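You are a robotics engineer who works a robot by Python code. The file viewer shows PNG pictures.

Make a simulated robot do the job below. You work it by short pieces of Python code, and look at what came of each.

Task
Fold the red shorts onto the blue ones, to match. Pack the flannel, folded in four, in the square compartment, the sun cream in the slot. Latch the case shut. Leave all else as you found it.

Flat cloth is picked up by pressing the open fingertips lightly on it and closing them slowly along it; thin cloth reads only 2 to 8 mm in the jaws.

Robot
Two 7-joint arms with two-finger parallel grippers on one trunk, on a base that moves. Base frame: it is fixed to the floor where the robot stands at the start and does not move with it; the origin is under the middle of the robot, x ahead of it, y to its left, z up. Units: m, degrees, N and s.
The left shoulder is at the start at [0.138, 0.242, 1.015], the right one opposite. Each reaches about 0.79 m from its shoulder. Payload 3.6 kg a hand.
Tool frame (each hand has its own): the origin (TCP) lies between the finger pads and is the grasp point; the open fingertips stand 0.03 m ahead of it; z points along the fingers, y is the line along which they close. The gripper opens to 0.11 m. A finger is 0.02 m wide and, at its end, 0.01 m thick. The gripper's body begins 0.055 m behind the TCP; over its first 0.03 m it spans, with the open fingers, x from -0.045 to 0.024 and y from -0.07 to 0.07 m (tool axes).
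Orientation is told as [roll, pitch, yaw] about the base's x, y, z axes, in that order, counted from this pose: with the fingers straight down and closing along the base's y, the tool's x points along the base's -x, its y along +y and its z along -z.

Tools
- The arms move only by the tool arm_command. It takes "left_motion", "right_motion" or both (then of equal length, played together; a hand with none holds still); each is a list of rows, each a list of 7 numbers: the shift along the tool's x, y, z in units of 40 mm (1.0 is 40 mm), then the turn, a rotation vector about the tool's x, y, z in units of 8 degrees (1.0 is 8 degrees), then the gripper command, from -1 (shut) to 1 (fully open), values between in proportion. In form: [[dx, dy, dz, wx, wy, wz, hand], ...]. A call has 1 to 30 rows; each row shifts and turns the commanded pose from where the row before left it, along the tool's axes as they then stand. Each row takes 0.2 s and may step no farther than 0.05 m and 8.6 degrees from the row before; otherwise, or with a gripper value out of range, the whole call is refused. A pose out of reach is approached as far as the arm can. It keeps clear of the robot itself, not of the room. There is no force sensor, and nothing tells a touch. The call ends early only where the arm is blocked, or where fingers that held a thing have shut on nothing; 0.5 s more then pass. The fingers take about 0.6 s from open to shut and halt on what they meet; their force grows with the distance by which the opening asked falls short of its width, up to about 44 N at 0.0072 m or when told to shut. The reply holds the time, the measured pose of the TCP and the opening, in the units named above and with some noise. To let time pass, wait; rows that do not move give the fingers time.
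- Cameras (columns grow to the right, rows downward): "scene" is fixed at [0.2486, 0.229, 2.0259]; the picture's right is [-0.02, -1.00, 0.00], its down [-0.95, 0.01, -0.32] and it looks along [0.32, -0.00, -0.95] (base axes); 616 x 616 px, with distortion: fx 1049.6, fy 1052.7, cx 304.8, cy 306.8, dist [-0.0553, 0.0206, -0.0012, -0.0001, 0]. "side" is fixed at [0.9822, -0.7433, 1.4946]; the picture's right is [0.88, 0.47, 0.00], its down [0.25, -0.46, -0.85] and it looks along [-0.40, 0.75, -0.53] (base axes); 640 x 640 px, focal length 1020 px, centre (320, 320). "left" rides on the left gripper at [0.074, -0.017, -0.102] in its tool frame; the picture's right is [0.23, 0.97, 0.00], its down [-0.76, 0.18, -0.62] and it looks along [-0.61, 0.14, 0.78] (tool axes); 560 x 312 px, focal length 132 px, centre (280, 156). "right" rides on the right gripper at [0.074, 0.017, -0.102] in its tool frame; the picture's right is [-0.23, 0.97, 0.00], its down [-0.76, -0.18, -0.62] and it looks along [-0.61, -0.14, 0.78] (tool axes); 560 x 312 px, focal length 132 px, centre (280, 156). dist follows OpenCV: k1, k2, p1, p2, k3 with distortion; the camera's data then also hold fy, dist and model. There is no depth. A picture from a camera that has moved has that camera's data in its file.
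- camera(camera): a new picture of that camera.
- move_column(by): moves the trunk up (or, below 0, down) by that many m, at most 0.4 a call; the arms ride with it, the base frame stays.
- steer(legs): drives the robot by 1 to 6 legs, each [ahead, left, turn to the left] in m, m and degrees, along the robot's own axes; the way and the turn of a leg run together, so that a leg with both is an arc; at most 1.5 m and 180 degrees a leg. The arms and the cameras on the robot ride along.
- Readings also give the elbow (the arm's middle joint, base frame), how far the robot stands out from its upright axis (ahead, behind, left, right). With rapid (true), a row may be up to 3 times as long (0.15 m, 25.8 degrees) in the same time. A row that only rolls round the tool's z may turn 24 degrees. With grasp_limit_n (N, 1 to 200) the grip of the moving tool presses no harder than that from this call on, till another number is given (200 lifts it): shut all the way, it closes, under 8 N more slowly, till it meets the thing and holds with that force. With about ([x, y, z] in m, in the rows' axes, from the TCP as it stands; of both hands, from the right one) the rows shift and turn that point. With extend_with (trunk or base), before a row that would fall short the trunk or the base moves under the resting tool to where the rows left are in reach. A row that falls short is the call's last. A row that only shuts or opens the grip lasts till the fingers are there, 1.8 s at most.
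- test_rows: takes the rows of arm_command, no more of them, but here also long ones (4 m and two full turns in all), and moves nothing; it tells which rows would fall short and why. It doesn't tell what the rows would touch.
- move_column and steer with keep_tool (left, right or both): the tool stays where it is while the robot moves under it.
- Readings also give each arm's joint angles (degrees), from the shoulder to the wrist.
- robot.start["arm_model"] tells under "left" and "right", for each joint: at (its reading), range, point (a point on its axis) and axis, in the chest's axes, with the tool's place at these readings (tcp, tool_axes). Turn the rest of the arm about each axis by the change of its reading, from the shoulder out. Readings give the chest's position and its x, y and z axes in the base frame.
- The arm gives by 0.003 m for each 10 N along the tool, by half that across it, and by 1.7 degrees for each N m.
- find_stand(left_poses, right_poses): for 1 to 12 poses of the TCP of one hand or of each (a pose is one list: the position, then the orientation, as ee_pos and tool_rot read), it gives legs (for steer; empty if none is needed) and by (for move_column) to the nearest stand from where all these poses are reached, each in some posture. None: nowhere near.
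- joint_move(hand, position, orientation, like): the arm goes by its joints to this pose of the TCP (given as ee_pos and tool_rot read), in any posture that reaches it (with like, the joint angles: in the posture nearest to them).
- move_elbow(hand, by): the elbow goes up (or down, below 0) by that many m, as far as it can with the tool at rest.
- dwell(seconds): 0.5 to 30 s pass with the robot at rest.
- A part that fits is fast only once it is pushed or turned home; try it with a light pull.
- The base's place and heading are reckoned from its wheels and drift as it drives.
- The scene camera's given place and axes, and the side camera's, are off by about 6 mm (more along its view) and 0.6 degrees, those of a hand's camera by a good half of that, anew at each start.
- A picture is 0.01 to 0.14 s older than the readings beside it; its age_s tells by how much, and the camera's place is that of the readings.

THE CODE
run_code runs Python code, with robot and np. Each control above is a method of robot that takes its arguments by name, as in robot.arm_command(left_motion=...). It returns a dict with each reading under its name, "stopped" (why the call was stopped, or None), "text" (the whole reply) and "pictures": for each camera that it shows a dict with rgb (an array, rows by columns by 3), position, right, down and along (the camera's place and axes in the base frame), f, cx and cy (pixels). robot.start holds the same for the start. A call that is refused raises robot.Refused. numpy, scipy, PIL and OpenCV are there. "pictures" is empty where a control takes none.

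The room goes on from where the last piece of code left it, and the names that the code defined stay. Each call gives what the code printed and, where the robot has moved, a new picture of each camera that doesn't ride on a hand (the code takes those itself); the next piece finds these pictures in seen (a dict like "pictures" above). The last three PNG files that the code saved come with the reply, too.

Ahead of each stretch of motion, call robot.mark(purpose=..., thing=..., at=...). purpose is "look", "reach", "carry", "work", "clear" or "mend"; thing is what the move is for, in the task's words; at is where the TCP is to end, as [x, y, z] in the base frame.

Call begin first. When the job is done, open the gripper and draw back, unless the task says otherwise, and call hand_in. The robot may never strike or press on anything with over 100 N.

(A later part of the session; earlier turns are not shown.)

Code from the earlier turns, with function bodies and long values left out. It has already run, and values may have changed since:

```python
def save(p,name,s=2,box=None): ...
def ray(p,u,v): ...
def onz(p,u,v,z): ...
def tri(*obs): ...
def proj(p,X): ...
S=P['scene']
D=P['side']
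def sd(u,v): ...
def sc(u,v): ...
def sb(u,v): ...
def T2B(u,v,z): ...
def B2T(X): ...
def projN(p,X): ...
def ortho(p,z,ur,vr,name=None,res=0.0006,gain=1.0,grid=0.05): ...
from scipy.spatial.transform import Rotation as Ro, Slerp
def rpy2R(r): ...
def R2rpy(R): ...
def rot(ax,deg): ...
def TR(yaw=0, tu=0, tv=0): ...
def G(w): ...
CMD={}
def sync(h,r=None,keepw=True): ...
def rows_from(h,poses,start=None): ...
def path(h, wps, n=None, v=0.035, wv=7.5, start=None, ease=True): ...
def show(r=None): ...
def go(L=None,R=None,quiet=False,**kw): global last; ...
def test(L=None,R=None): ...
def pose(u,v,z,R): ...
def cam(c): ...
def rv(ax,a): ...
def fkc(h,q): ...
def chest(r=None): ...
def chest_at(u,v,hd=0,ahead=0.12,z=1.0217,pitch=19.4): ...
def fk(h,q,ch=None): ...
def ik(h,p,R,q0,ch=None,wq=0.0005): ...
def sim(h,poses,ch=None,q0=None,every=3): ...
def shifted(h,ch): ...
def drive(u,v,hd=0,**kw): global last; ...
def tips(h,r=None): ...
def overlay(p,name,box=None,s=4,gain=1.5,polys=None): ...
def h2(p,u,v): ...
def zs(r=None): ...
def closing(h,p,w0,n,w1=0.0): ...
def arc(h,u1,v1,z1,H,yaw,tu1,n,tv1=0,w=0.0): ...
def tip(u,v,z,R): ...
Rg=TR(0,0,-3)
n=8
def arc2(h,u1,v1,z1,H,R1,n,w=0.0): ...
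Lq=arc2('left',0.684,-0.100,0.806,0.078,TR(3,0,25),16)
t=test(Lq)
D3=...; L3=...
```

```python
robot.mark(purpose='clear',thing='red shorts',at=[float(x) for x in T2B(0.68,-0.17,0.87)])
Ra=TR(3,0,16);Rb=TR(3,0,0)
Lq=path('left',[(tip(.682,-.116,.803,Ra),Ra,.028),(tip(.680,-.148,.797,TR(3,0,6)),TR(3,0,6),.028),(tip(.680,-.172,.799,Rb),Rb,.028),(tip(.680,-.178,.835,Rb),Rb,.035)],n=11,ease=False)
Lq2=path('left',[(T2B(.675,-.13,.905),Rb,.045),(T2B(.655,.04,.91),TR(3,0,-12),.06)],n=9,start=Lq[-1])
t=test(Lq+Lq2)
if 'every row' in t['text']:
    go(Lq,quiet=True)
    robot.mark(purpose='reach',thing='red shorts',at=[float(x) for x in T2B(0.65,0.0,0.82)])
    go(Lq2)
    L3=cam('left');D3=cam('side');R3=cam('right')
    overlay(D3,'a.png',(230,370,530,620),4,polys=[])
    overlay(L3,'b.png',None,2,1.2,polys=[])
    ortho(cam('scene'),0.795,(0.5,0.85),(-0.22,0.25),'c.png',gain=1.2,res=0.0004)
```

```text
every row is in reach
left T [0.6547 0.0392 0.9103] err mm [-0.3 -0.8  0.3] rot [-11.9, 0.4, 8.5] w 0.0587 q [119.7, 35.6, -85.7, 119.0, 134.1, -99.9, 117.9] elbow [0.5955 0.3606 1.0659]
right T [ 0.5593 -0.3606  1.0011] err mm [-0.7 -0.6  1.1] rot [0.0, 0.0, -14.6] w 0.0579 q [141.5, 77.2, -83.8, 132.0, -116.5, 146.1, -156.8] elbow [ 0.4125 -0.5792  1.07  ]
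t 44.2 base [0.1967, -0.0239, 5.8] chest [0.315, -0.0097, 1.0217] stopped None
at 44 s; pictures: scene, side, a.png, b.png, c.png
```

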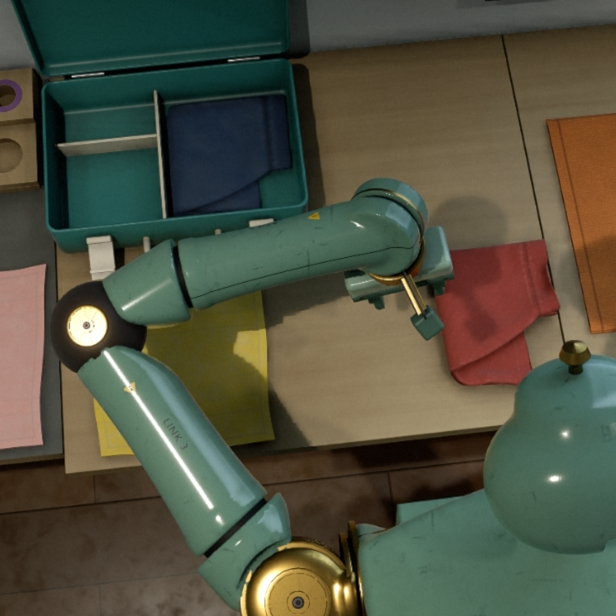

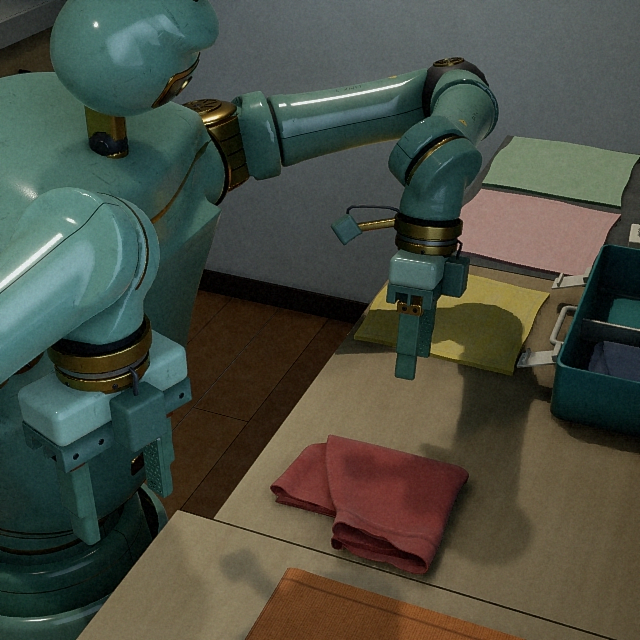

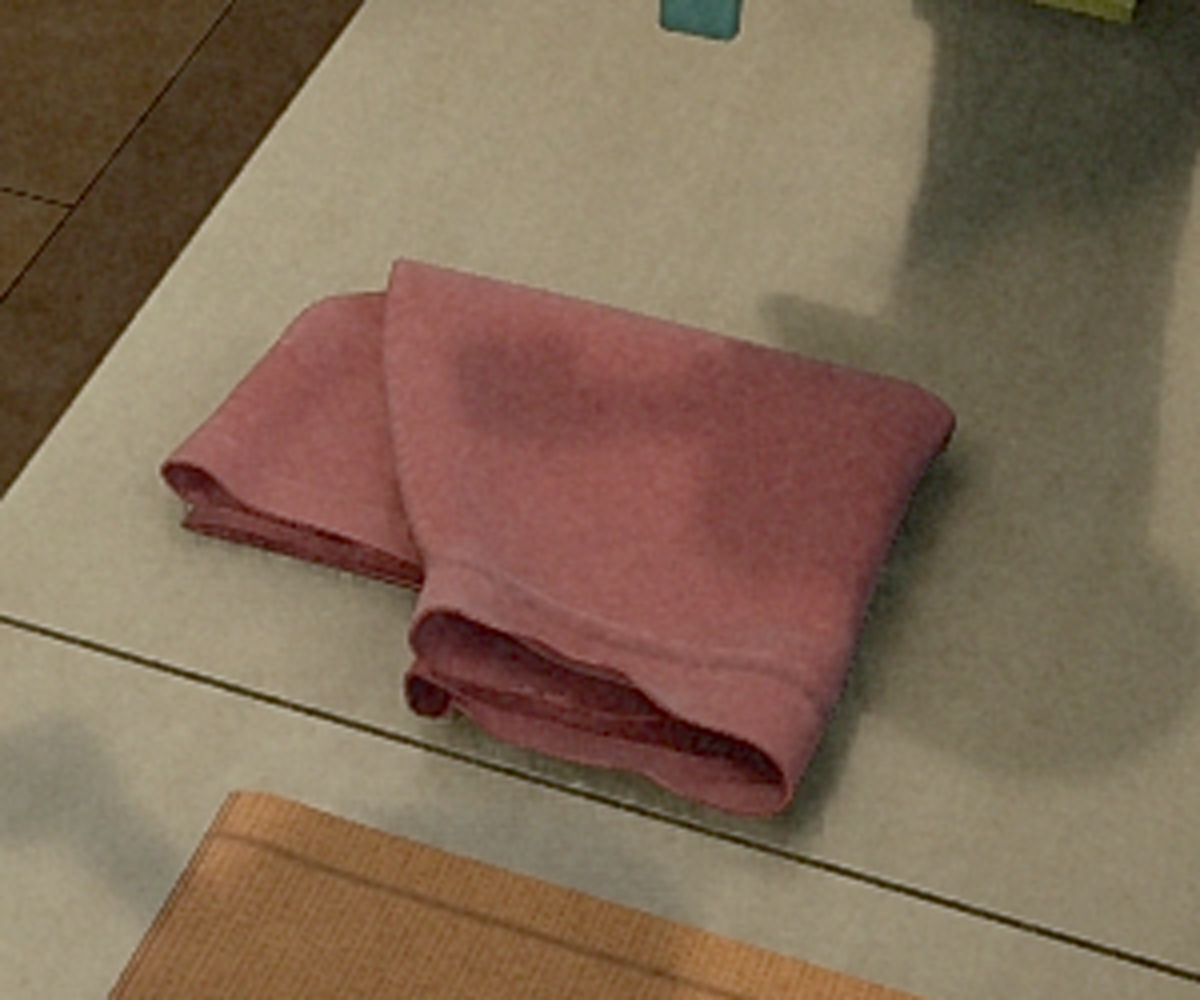

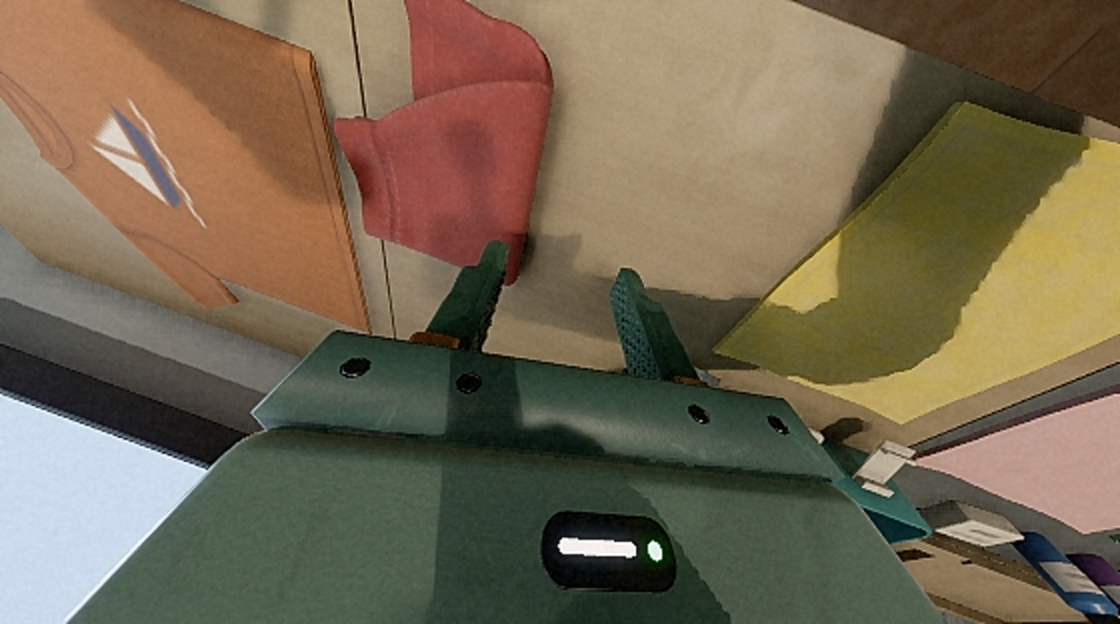

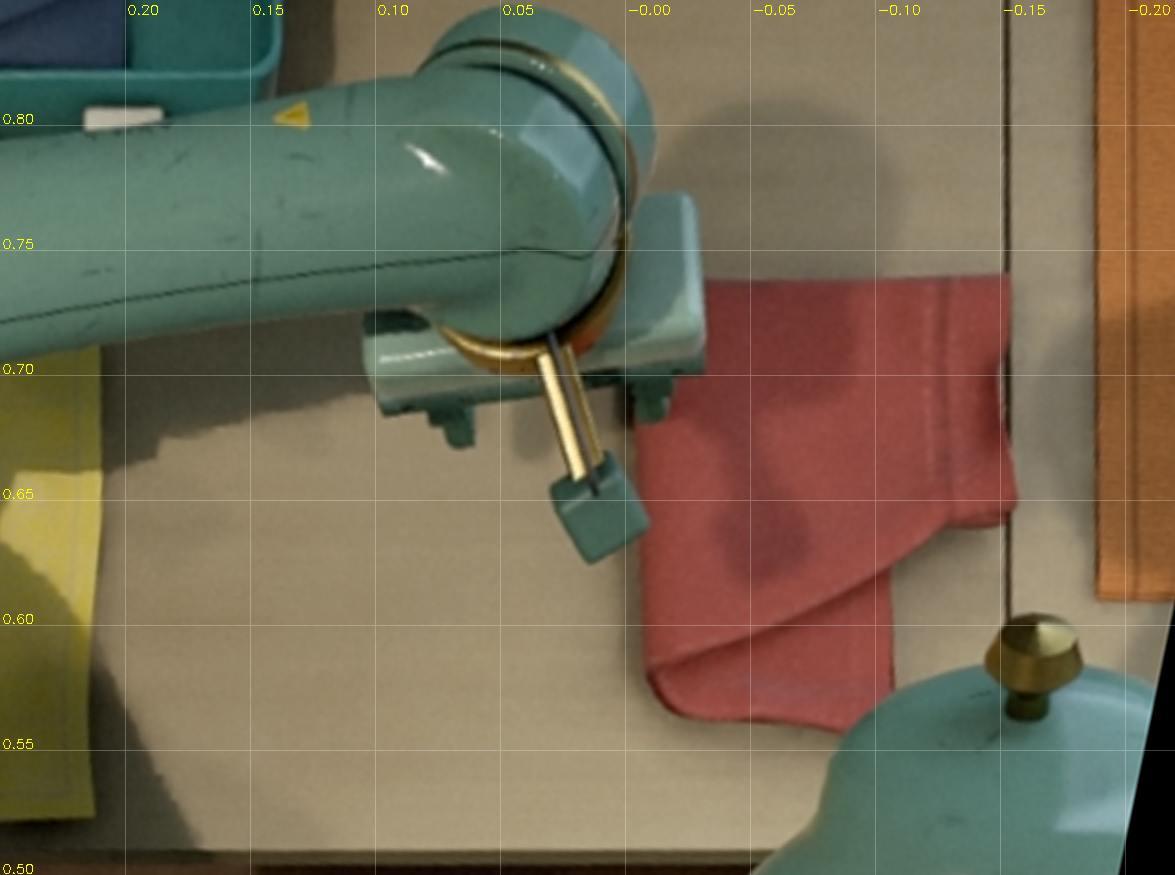

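```python
S5=cam('scene')
q=proj(S5,T2B(0.583,-0.008,0.795))
print('fold corner',[B2T(tri((S5,*q),(D3,230+398/4,370+260/4))[0])])
ortho(L3,0.797,(0.5,0.85),(-0.22,0.25),'a.png',gain=1.0,res=0.0004)
for uv in [(79,300),(72,350),(55,400),(40,428),(75,470),(95,545),(132,560)]:
    o,d=ray(D,*uv);s=(0-o[1])/d[1];print(uv,o+s*d)
# divider height from scene + right-hand start view / side
print('divider',B2T(tri(sb(655,830),(D,510+700/8,210+895/8))[0]))
for z in (0.81,0.82,0.83,0.84): print(z,B2T(onz(D,510+700/8,210+893/8,z)),B2T(onz(S,655/4,830/4,z)))
```

```text
fold corner [array([ 0.5787, -0.0089,  0.7991])]
(79, 300) [0.2796 0.     0.9124]
(72, 350) [0.2575 0.     0.8384]
(55, 400) [0.2169 0.     0.7522]
(40, 428) [0.1826 0.     0.6965]
(75, 470) [0.2312 0.     0.6466]
(95, 545) [0.2454 0.     0.5227]
(132, 560) [0.3066 0.     0.5238]
divider [0.8174 0.3175 0.8181]
0.81 [0.8092 0.3228 0.81  ] [0.8297 0.3211 0.81  ]
0.82 [0.8106 0.3059 0.82  ] [0.8251 0.3201 0.82  ]
0.83 [0.812 0.289 0.83 ] [0.8205 0.3191 0.83  ]
0.84 [0.8134 0.2721 0.84  ] [0.8159 0.3182 0.84  ]
at 44 s; pictures: a.png
```

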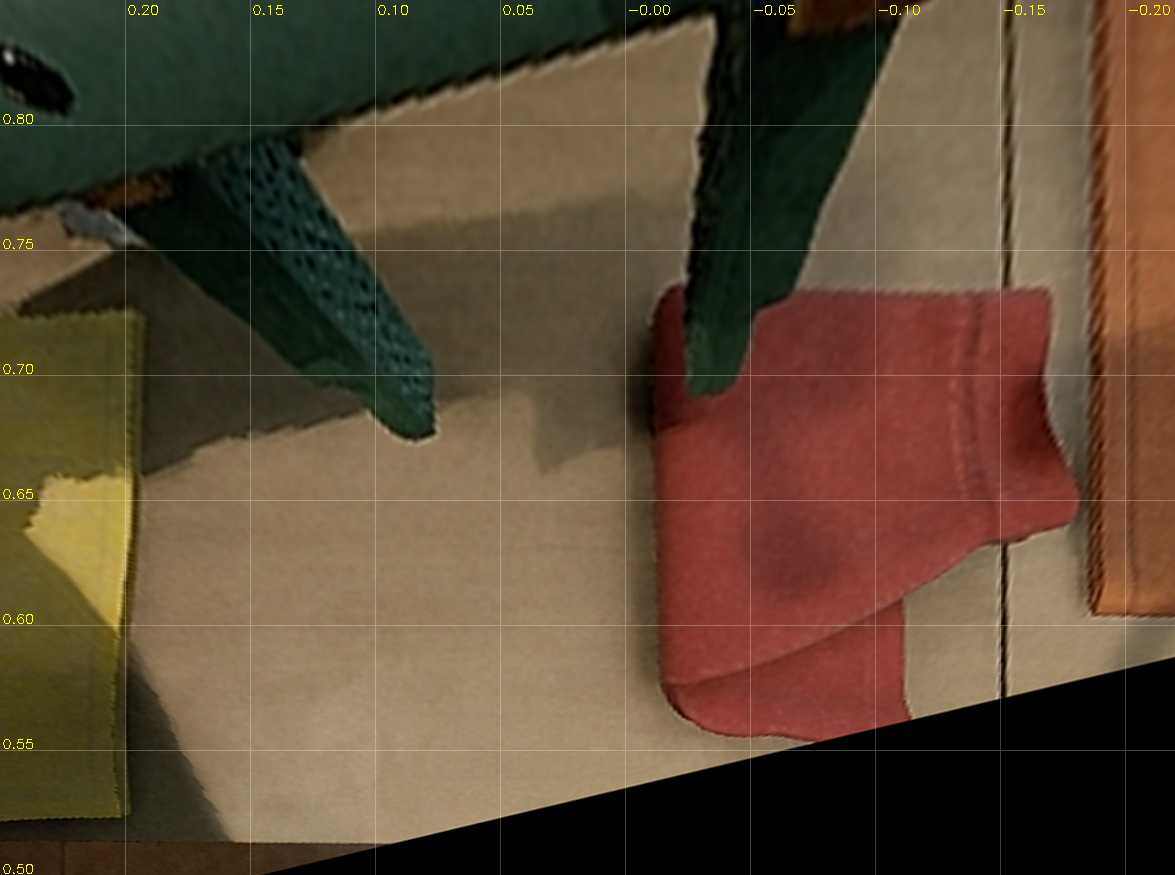

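```python
Rg=TR(1,0,-8)
go(path('left',[(tip(.655,-.026,.83,Rg),Rg,.05),(tip(.655,-.029,.786,Rg),Rg,.05)],n=8),quiet=True)
print(zs())
if zs()[0]<1.8:
    go(path('left',[(tip(.655,-.029,.784,Rg),Rg,.05)],n=1),quiet=True);print(zs())
show()
L3=cam('left');D3=cam('side');R3=cam('right')
overlay(D3,'a.png',(230,370,530,620),4,polys=[])
overlay(L3,'b.png',(100,0,400,200),4,1.2,polys=[])
```

```text
[np.float64(0.5), np.float64(1.1)]
[np.float64(2.0), np.float64(1.2)]
left T [ 0.6552 -0.0254  0.8157] err mm [ 0.2 -0.6  2. ] rot [-7.9, 0.0, 6.6] w 0.0515 q [109.0, 21.3, -91.6, 112.7, 118.0, -96.8, 121.9] elbow [0.6317 0.2886 1.0119]
right T [ 0.5592 -0.3606  1.0012] err mm [-0.8 -0.6  1.2] rot [0.0, 0.0, -14.6] w 0.0579 q [141.7, 77.2, -83.8, 132.0, -116.5, 146.2, -156.9] elbow [ 0.4134 -0.5794  1.0699]
t 46.4 base [0.1967, -0.0239, 5.8] chest [0.3151, -0.0094, 1.0215] stopped None
at 46 s; pictures: scene, side, a.png, b.png
```

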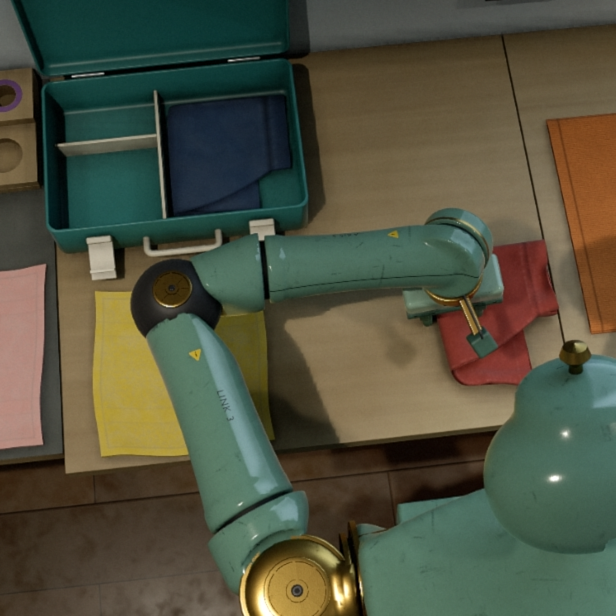

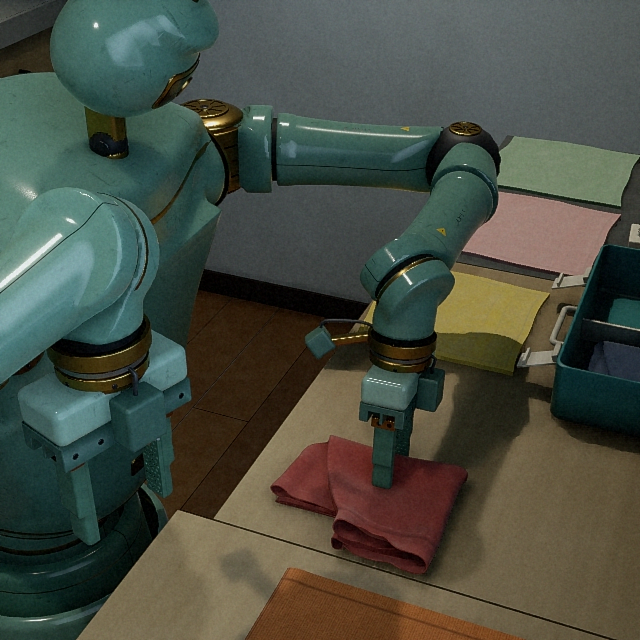

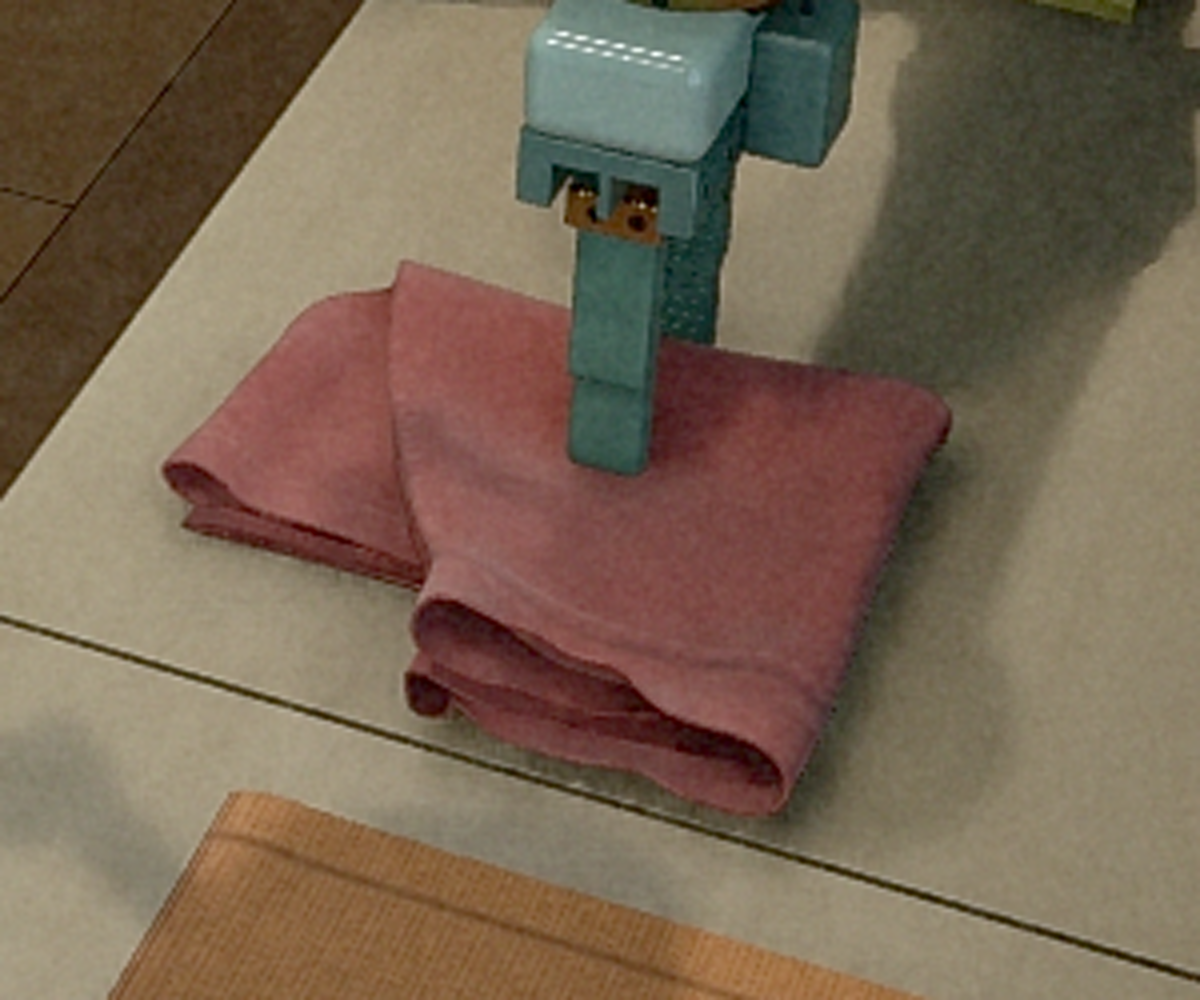

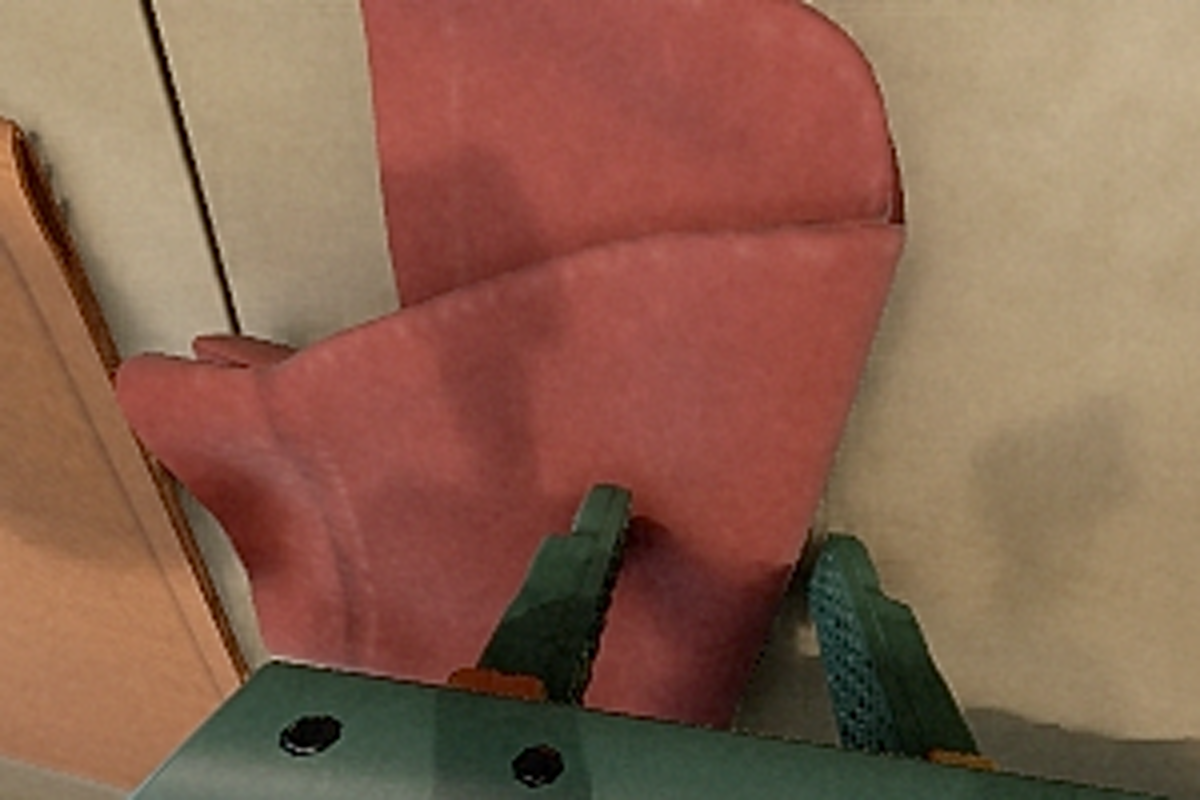

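```python
n=8;Lq=[]
for i in range(n):
    k=(i+1)/n;Q=TR(1,0,-8-9*k)
    Lq.append((tip(.655,-.029-0.012*k,.7835+0.001*k,Q),Q,.05*(1-k)))
go(Lq+[Lq[-1]])
L3=cam('left');D3=cam('side')
overlay(D3,'a.png',(230,370,530,620),4,polys=[])
overlay(L3,'b.png',(100,0,400,200),4,1.2,polys=[])
```

```text
left T [ 0.6555 -0.032   0.8168] err mm [0.5 0.3 3.6] rot [-16.7, 0.0, 6.3] w 0.0082 q [104.0, 25.4, -87.2, 115.3, 112.4, -90.4, 117.2] elbow [0.6236 0.3107 0.988 ]
right T [ 0.5589 -0.3604  1.0013] err mm [-1.1 -0.4  1.3] rot [0.0, 0.0, -14.6] w 0.0579 q [141.6, 77.2, -83.8, 132.0, -116.5, 146.2, -156.9] elbow [ 0.4134 -0.5794  1.0699]
t 48.4 base [0.1967, -0.0238, 5.8] chest [0.3148, -0.0094, 1.0213] stopped None
at 48 s; pictures: scene, side, a.png, b.png
```

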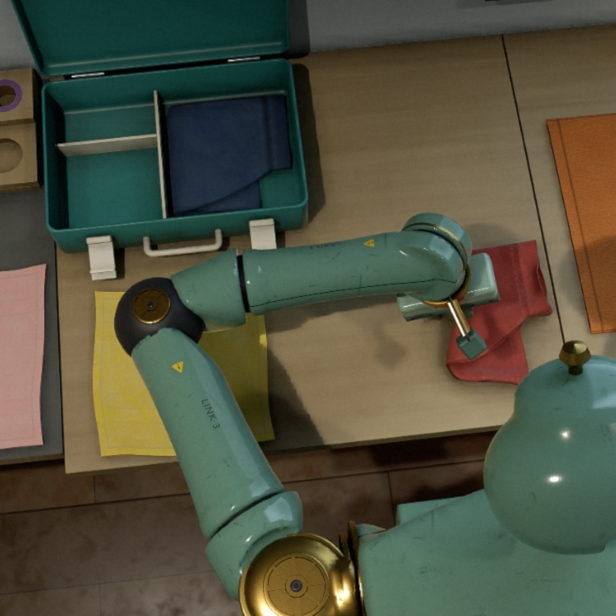

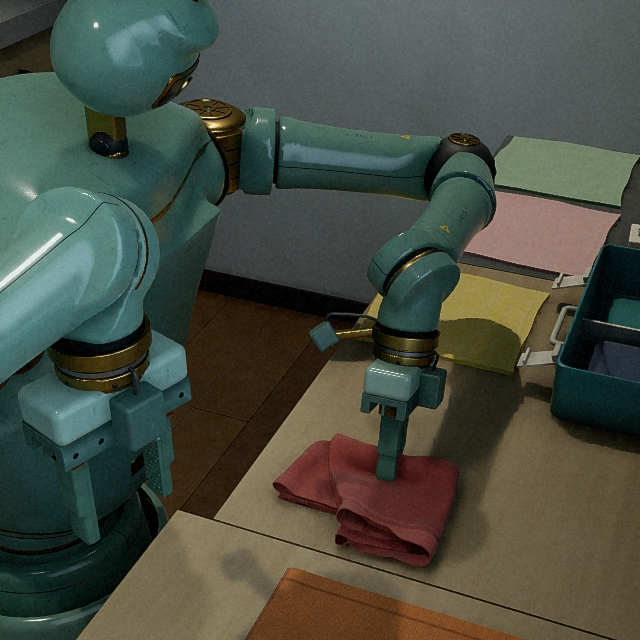

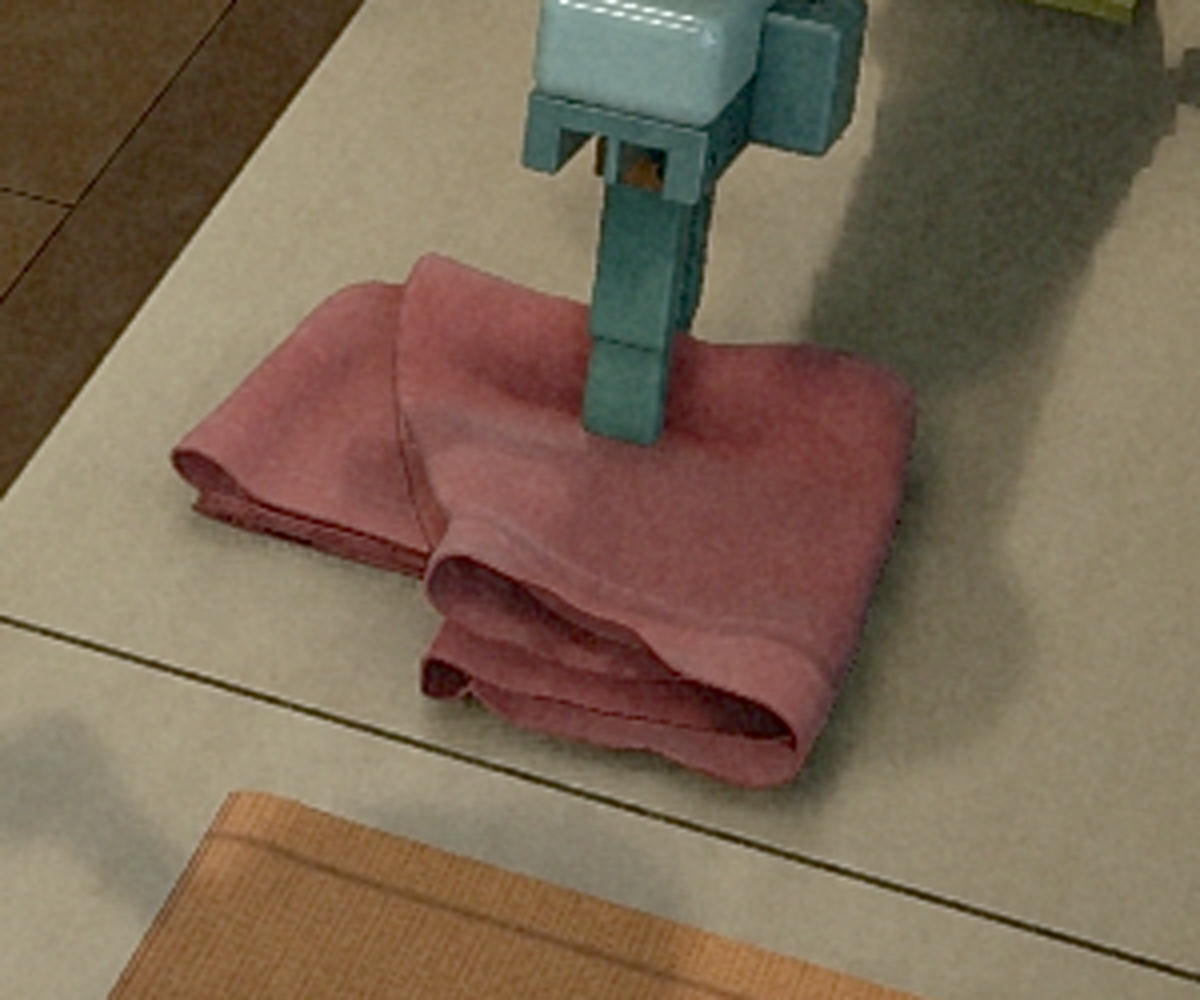

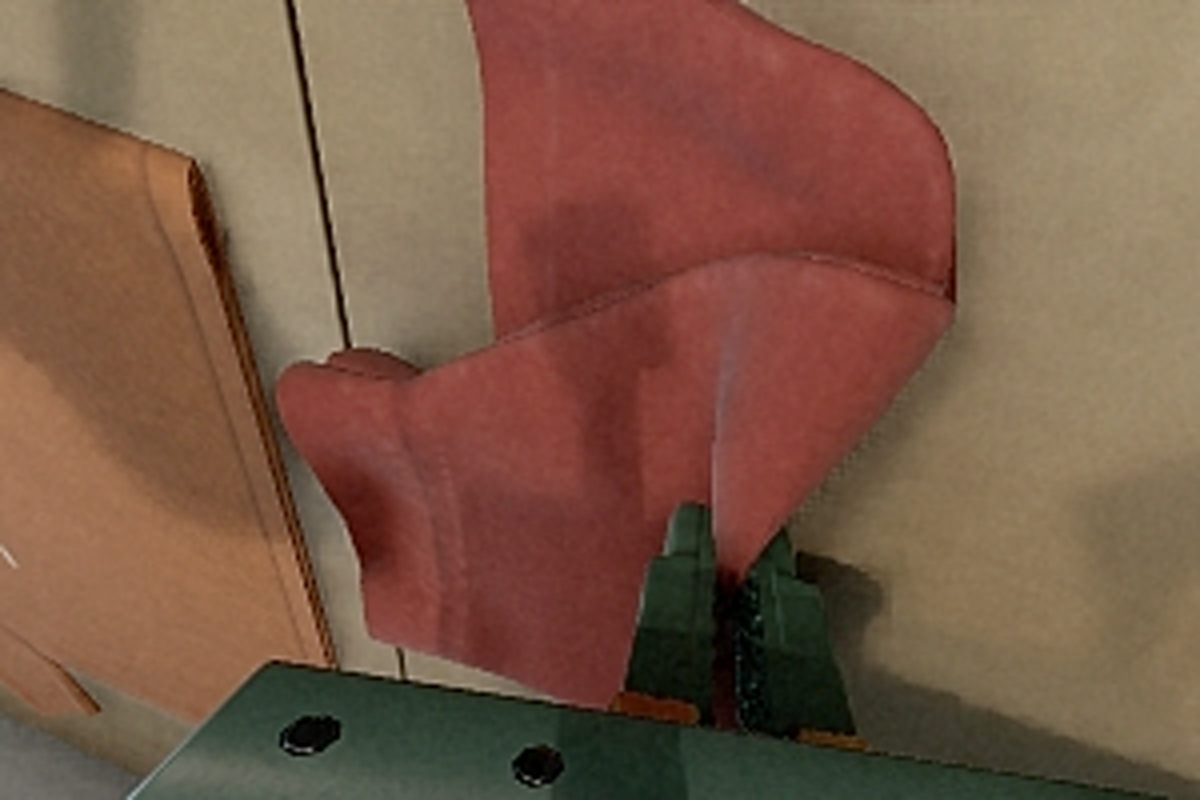

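```python
robot.mark(purpose='carry',thing='red shorts',at=[float(x) for x in T2B(0.903,0.275,0.84)])
Rg=TR(1,0,-17)
Lq=path('left',[(tip(.655,-.04,.86,Rg),Rg,0.0),(tip(.675,-.01,.985,Rg),Rg,0.0)],v=0.022)
go(Lq)
L3=cam('left');D3=cam('side');R3=cam('right')
overlay(D3,'a.png',(280,250,560,530),4,polys=[])
overlay(L3,'b.png',None,2,1.2,polys=[]);overlay(R3,'c.png',None,2,1.2,polys=[])
```

```text
left T [ 0.6748 -0.0019  1.0143] err mm [-0.2 -0.7  0.6] rot [-16.8, 0.2, 6.4] w 0.0077 q [128.6, 27.5, -79.4, 104.0, 148.0, -106.0, 115.4] elbow [0.6018 0.3218 1.116 ]
right T [ 0.5594 -0.3606  1.0012] err mm [-0.6 -0.6  1.2] rot [0.0, 0.0, -14.6] w 0.0579 q [141.6, 77.2, -83.8, 132.0, -116.5, 146.1, -156.8] elbow [ 0.4134 -0.5794  1.0699]
t 51.3 base [0.1967, -0.0239, 5.8] chest [0.3151, -0.0095, 1.0216] stopped None
at 52 s; pictures: scene, side, a.png, b.png, c.png
```

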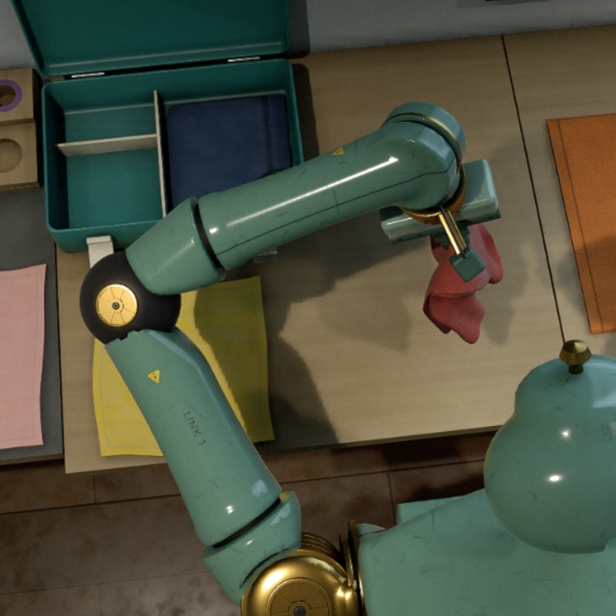

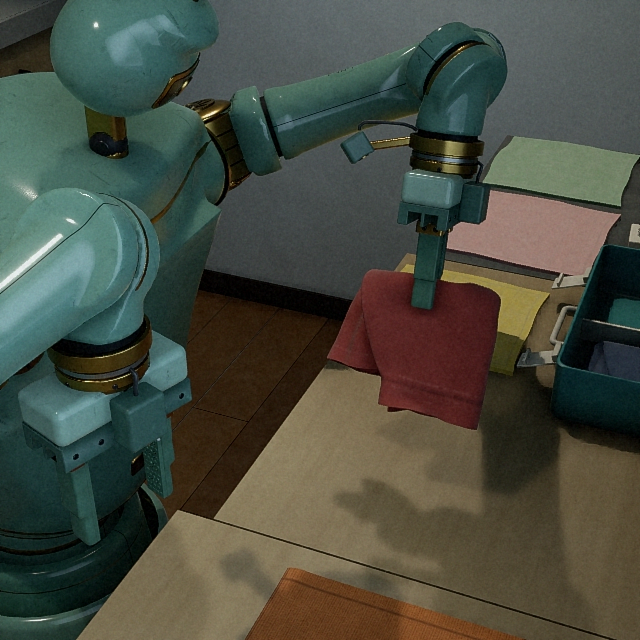

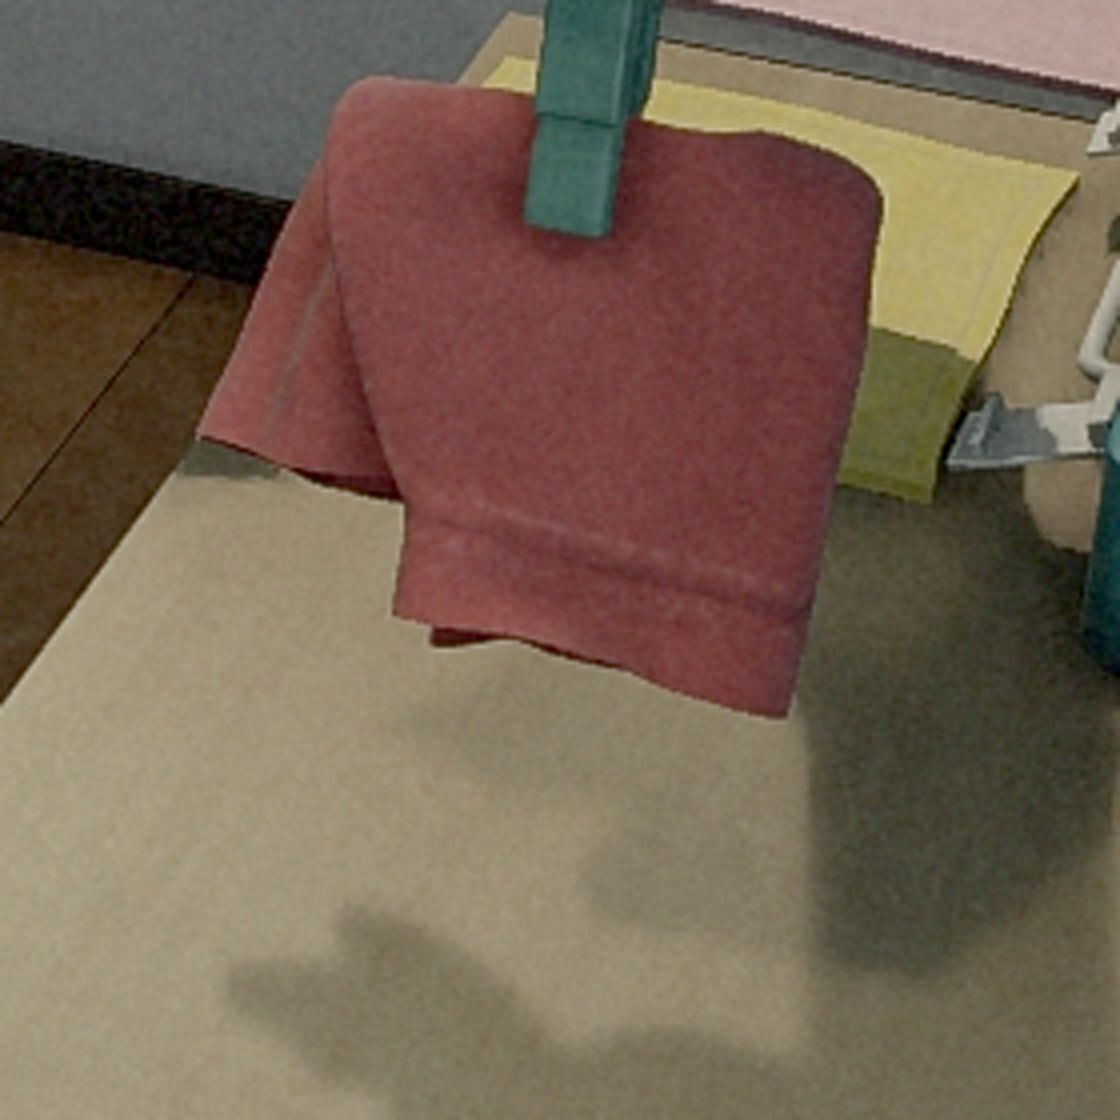

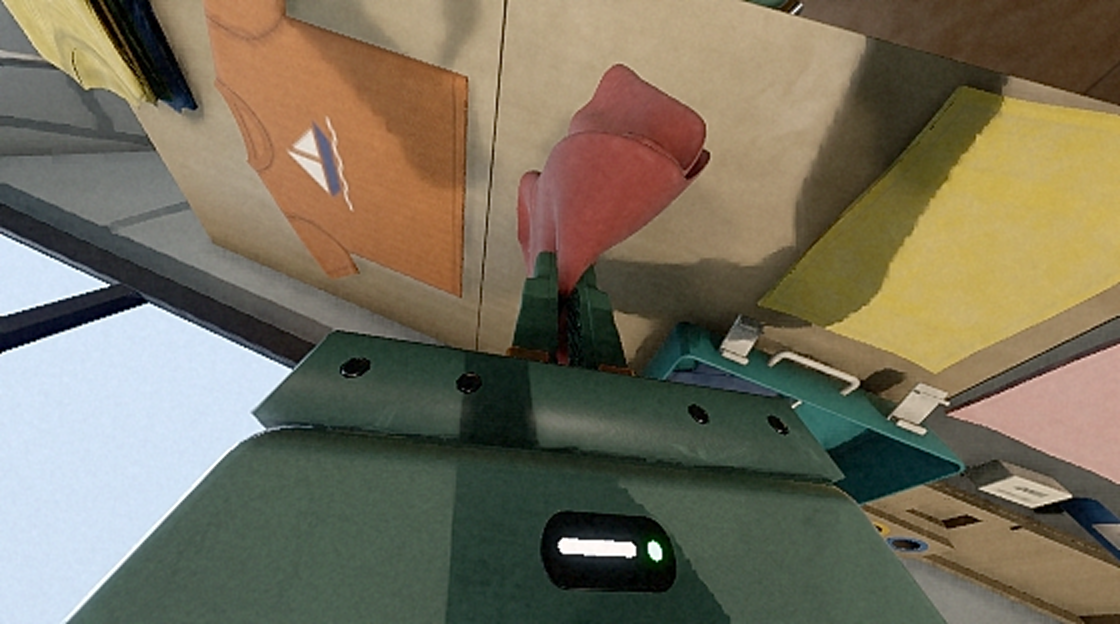

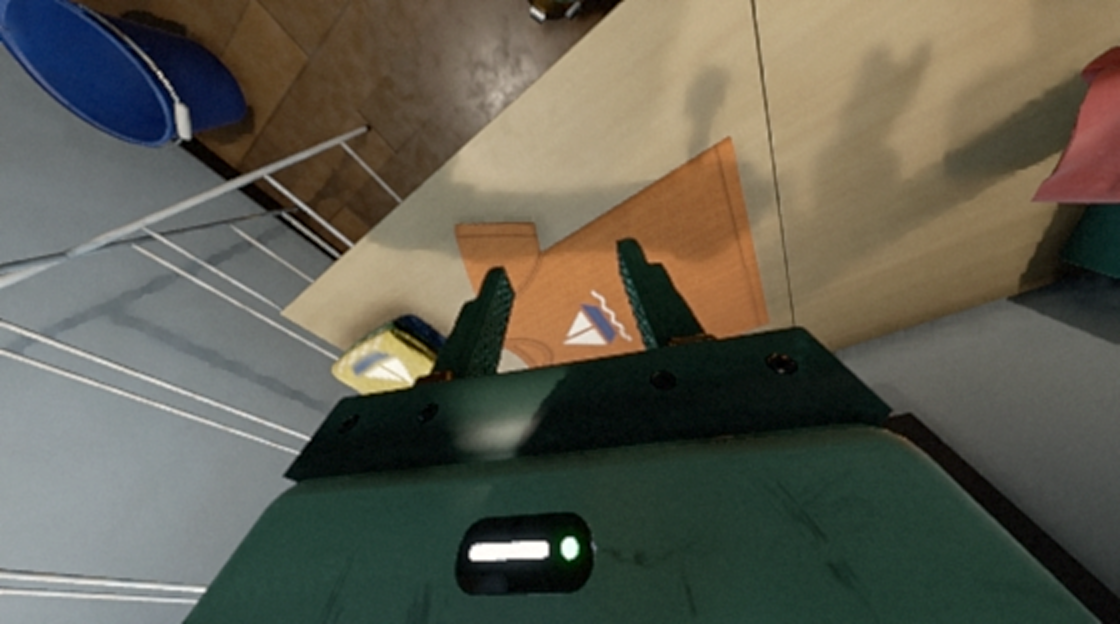

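```python
S6=cam('scene')
tp=B2T(CMD['left'][0]+CMD['left'][1][:,2]*0.03);print('tips',tp)
for k,o in {'hem out':((D3,329.5,359),(S6,471,343)),'hem out L':((D3,329.5,359),h2(L3,618,65)),'waist far':((D3,476.5,428.5),h2(R3,1033,199)),'waist near':((D3,378.3,403),h2(L3,530,171)),'fold near':((D3,366,272),(S6,425,305))}.items():
    X,e=tri(*o);print(k,B2T(X),B2T(X)-tp,np.round(e,4))
save(S6,'a.png',6,(380,180,540,370))
ch=chest_at(0.232,0.11)
Rg=TR(0,0,-17)
sim('left',path('left',[(tip(.90,.19,.985,Rg),Rg,0),(tip(.903,.18,.92,Rg),Rg,0),(tip(.903,.27,.81,Rg),TR(0,0,-24),0)],start=shifted('left',ch)),ch,every=3)
```

```text
tips [ 0.675 -0.01   0.985]
hem out [ 0.5811 -0.0186  0.906 ] [-0.0939 -0.0086 -0.079 ] [0.0025 0.0025]
hem out L [ 0.579  -0.0243  0.9089] [-0.096  -0.0143 -0.0761] [0.0017 0.0017]
waist far [ 0.745  -0.0473  0.8883] [ 0.07   -0.0373 -0.0967] [0.0033 0.0033]
waist near [ 0.6489 -0.0691  0.9025] [-0.0261 -0.0591 -0.0825] [0.0014 0.0014]
fold near [0.602  0.0373 0.9857] [-0.073   0.0473  0.0007] [0.0057 0.0057]
0 [0.7389 0.1555 1.0146] [ 127.   27.  -80.   99.  148. -108.  112.] err 0.0 0.0 elb [0.64 0.47 1.11]
3 [0.8581 0.1906 1.0144] [ 124.   20.  -79.   68.  148. -119.   93.] err 0.0 0.0 elb [0.66 0.43 1.1 ]
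6 [0.9012 0.1976 1.0085] [ 123.   14.  -78.   51.  147. -122.   84.] err 0.0 0.0 elb [0.67 0.4  1.09]
9 [0.9033 0.198  0.9116] [ 111.   19.  -77.   61.  134. -109.   78.] err 0.0 0.0 elb [0.67 0.43 1.03]
12 [0.9033 0.2661 0.8459] [ 101.   30.  -74.   67.  130. -102.   67.] err 0.0 0.0 elb [0.65 0.48 0.98]
13 [0.903  0.2788 0.8387] [ 100.   31.  -73.   67.  130. -102.   65.] err 0.0 0.0 elb [0.65 0.49 0.98]
at 52 s; pictures: a.png
```

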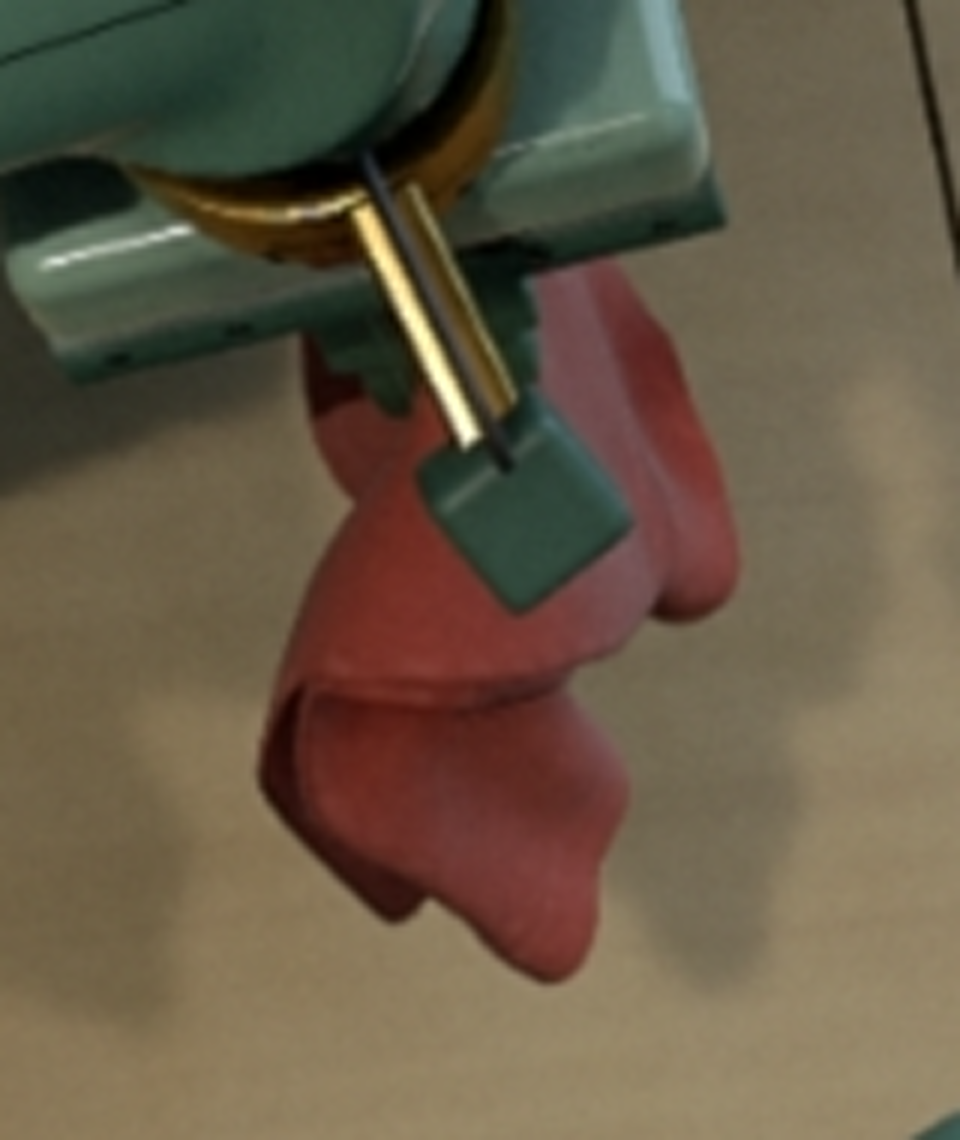

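```python
def resync(h):
    sync(h)
drive(0.230,0.11)
Rg=TR(0,0,-24)
Lq=path('left',[(tip(.902,.208,.972,Rg),Rg,0.0)],v=0.025)
t=test(Lq)
if 'every row' in t['text']:
    go(Lq)
    L3=cam('left');D3=cam('side');R3=cam('right')
    overlay(L3,'b.png',None,2,1.2,polys=[]);overlay(R3,'c.png',None,2,1.2,polys=[])
    ortho(L3,0.855,(0.72,1.05),(0.05,0.5),'a.png',gain=1.3,res=0.0004)
```

```text
left T [0.7127 0.1495 1.0143] err mm [0. 0. 0.] rot [-16.8, 0.2, 6.3] w 0.0077 q [128.6, 27.5, -79.4, 104.0, 148.0, -105.9, 115.4] elbow [0.6404 0.4738 1.116 ]
right T [ 0.5966 -0.2085  1.0012] err mm [0. 0. 0.] rot [0.0, 0.0, -14.8] w 0.0579 q [141.6, 77.2, -83.8, 132.0, -116.5, 146.1, -156.8] elbow [ 0.4492 -0.4271  1.07  ]
t 53.5 base [0.2198, 0.1355, 5.4] chest [0.338, 0.1458, 1.0217] stopped None
every row is in reach
left T [0.9017 0.2205 0.9987] err mm [-0.3  0.3 -0.7] rot [-24.1, -0.1, 5.5] w 0.0077 q [119.3, 20.1, -75.3, 55.8, 145.8, -116.7, 79.7] elbow [0.6658 0.4351 1.075 ]
right T [ 0.5967 -0.2084  1.0012] err mm [0.1 0.1 0. ] rot [0.0, 0.0, -14.8] w 0.0579 q [141.6, 77.2, -83.8, 132.0, -116.5, 146.1, -156.8] elbow [ 0.4492 -0.4271  1.07  ]
t 56.2 base [0.2197, 0.1352, 5.4] chest [0.3381, 0.1459, 1.0217] stopped None
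at 57 s; pictures: scene, side, b.png, c.png, a.png
```

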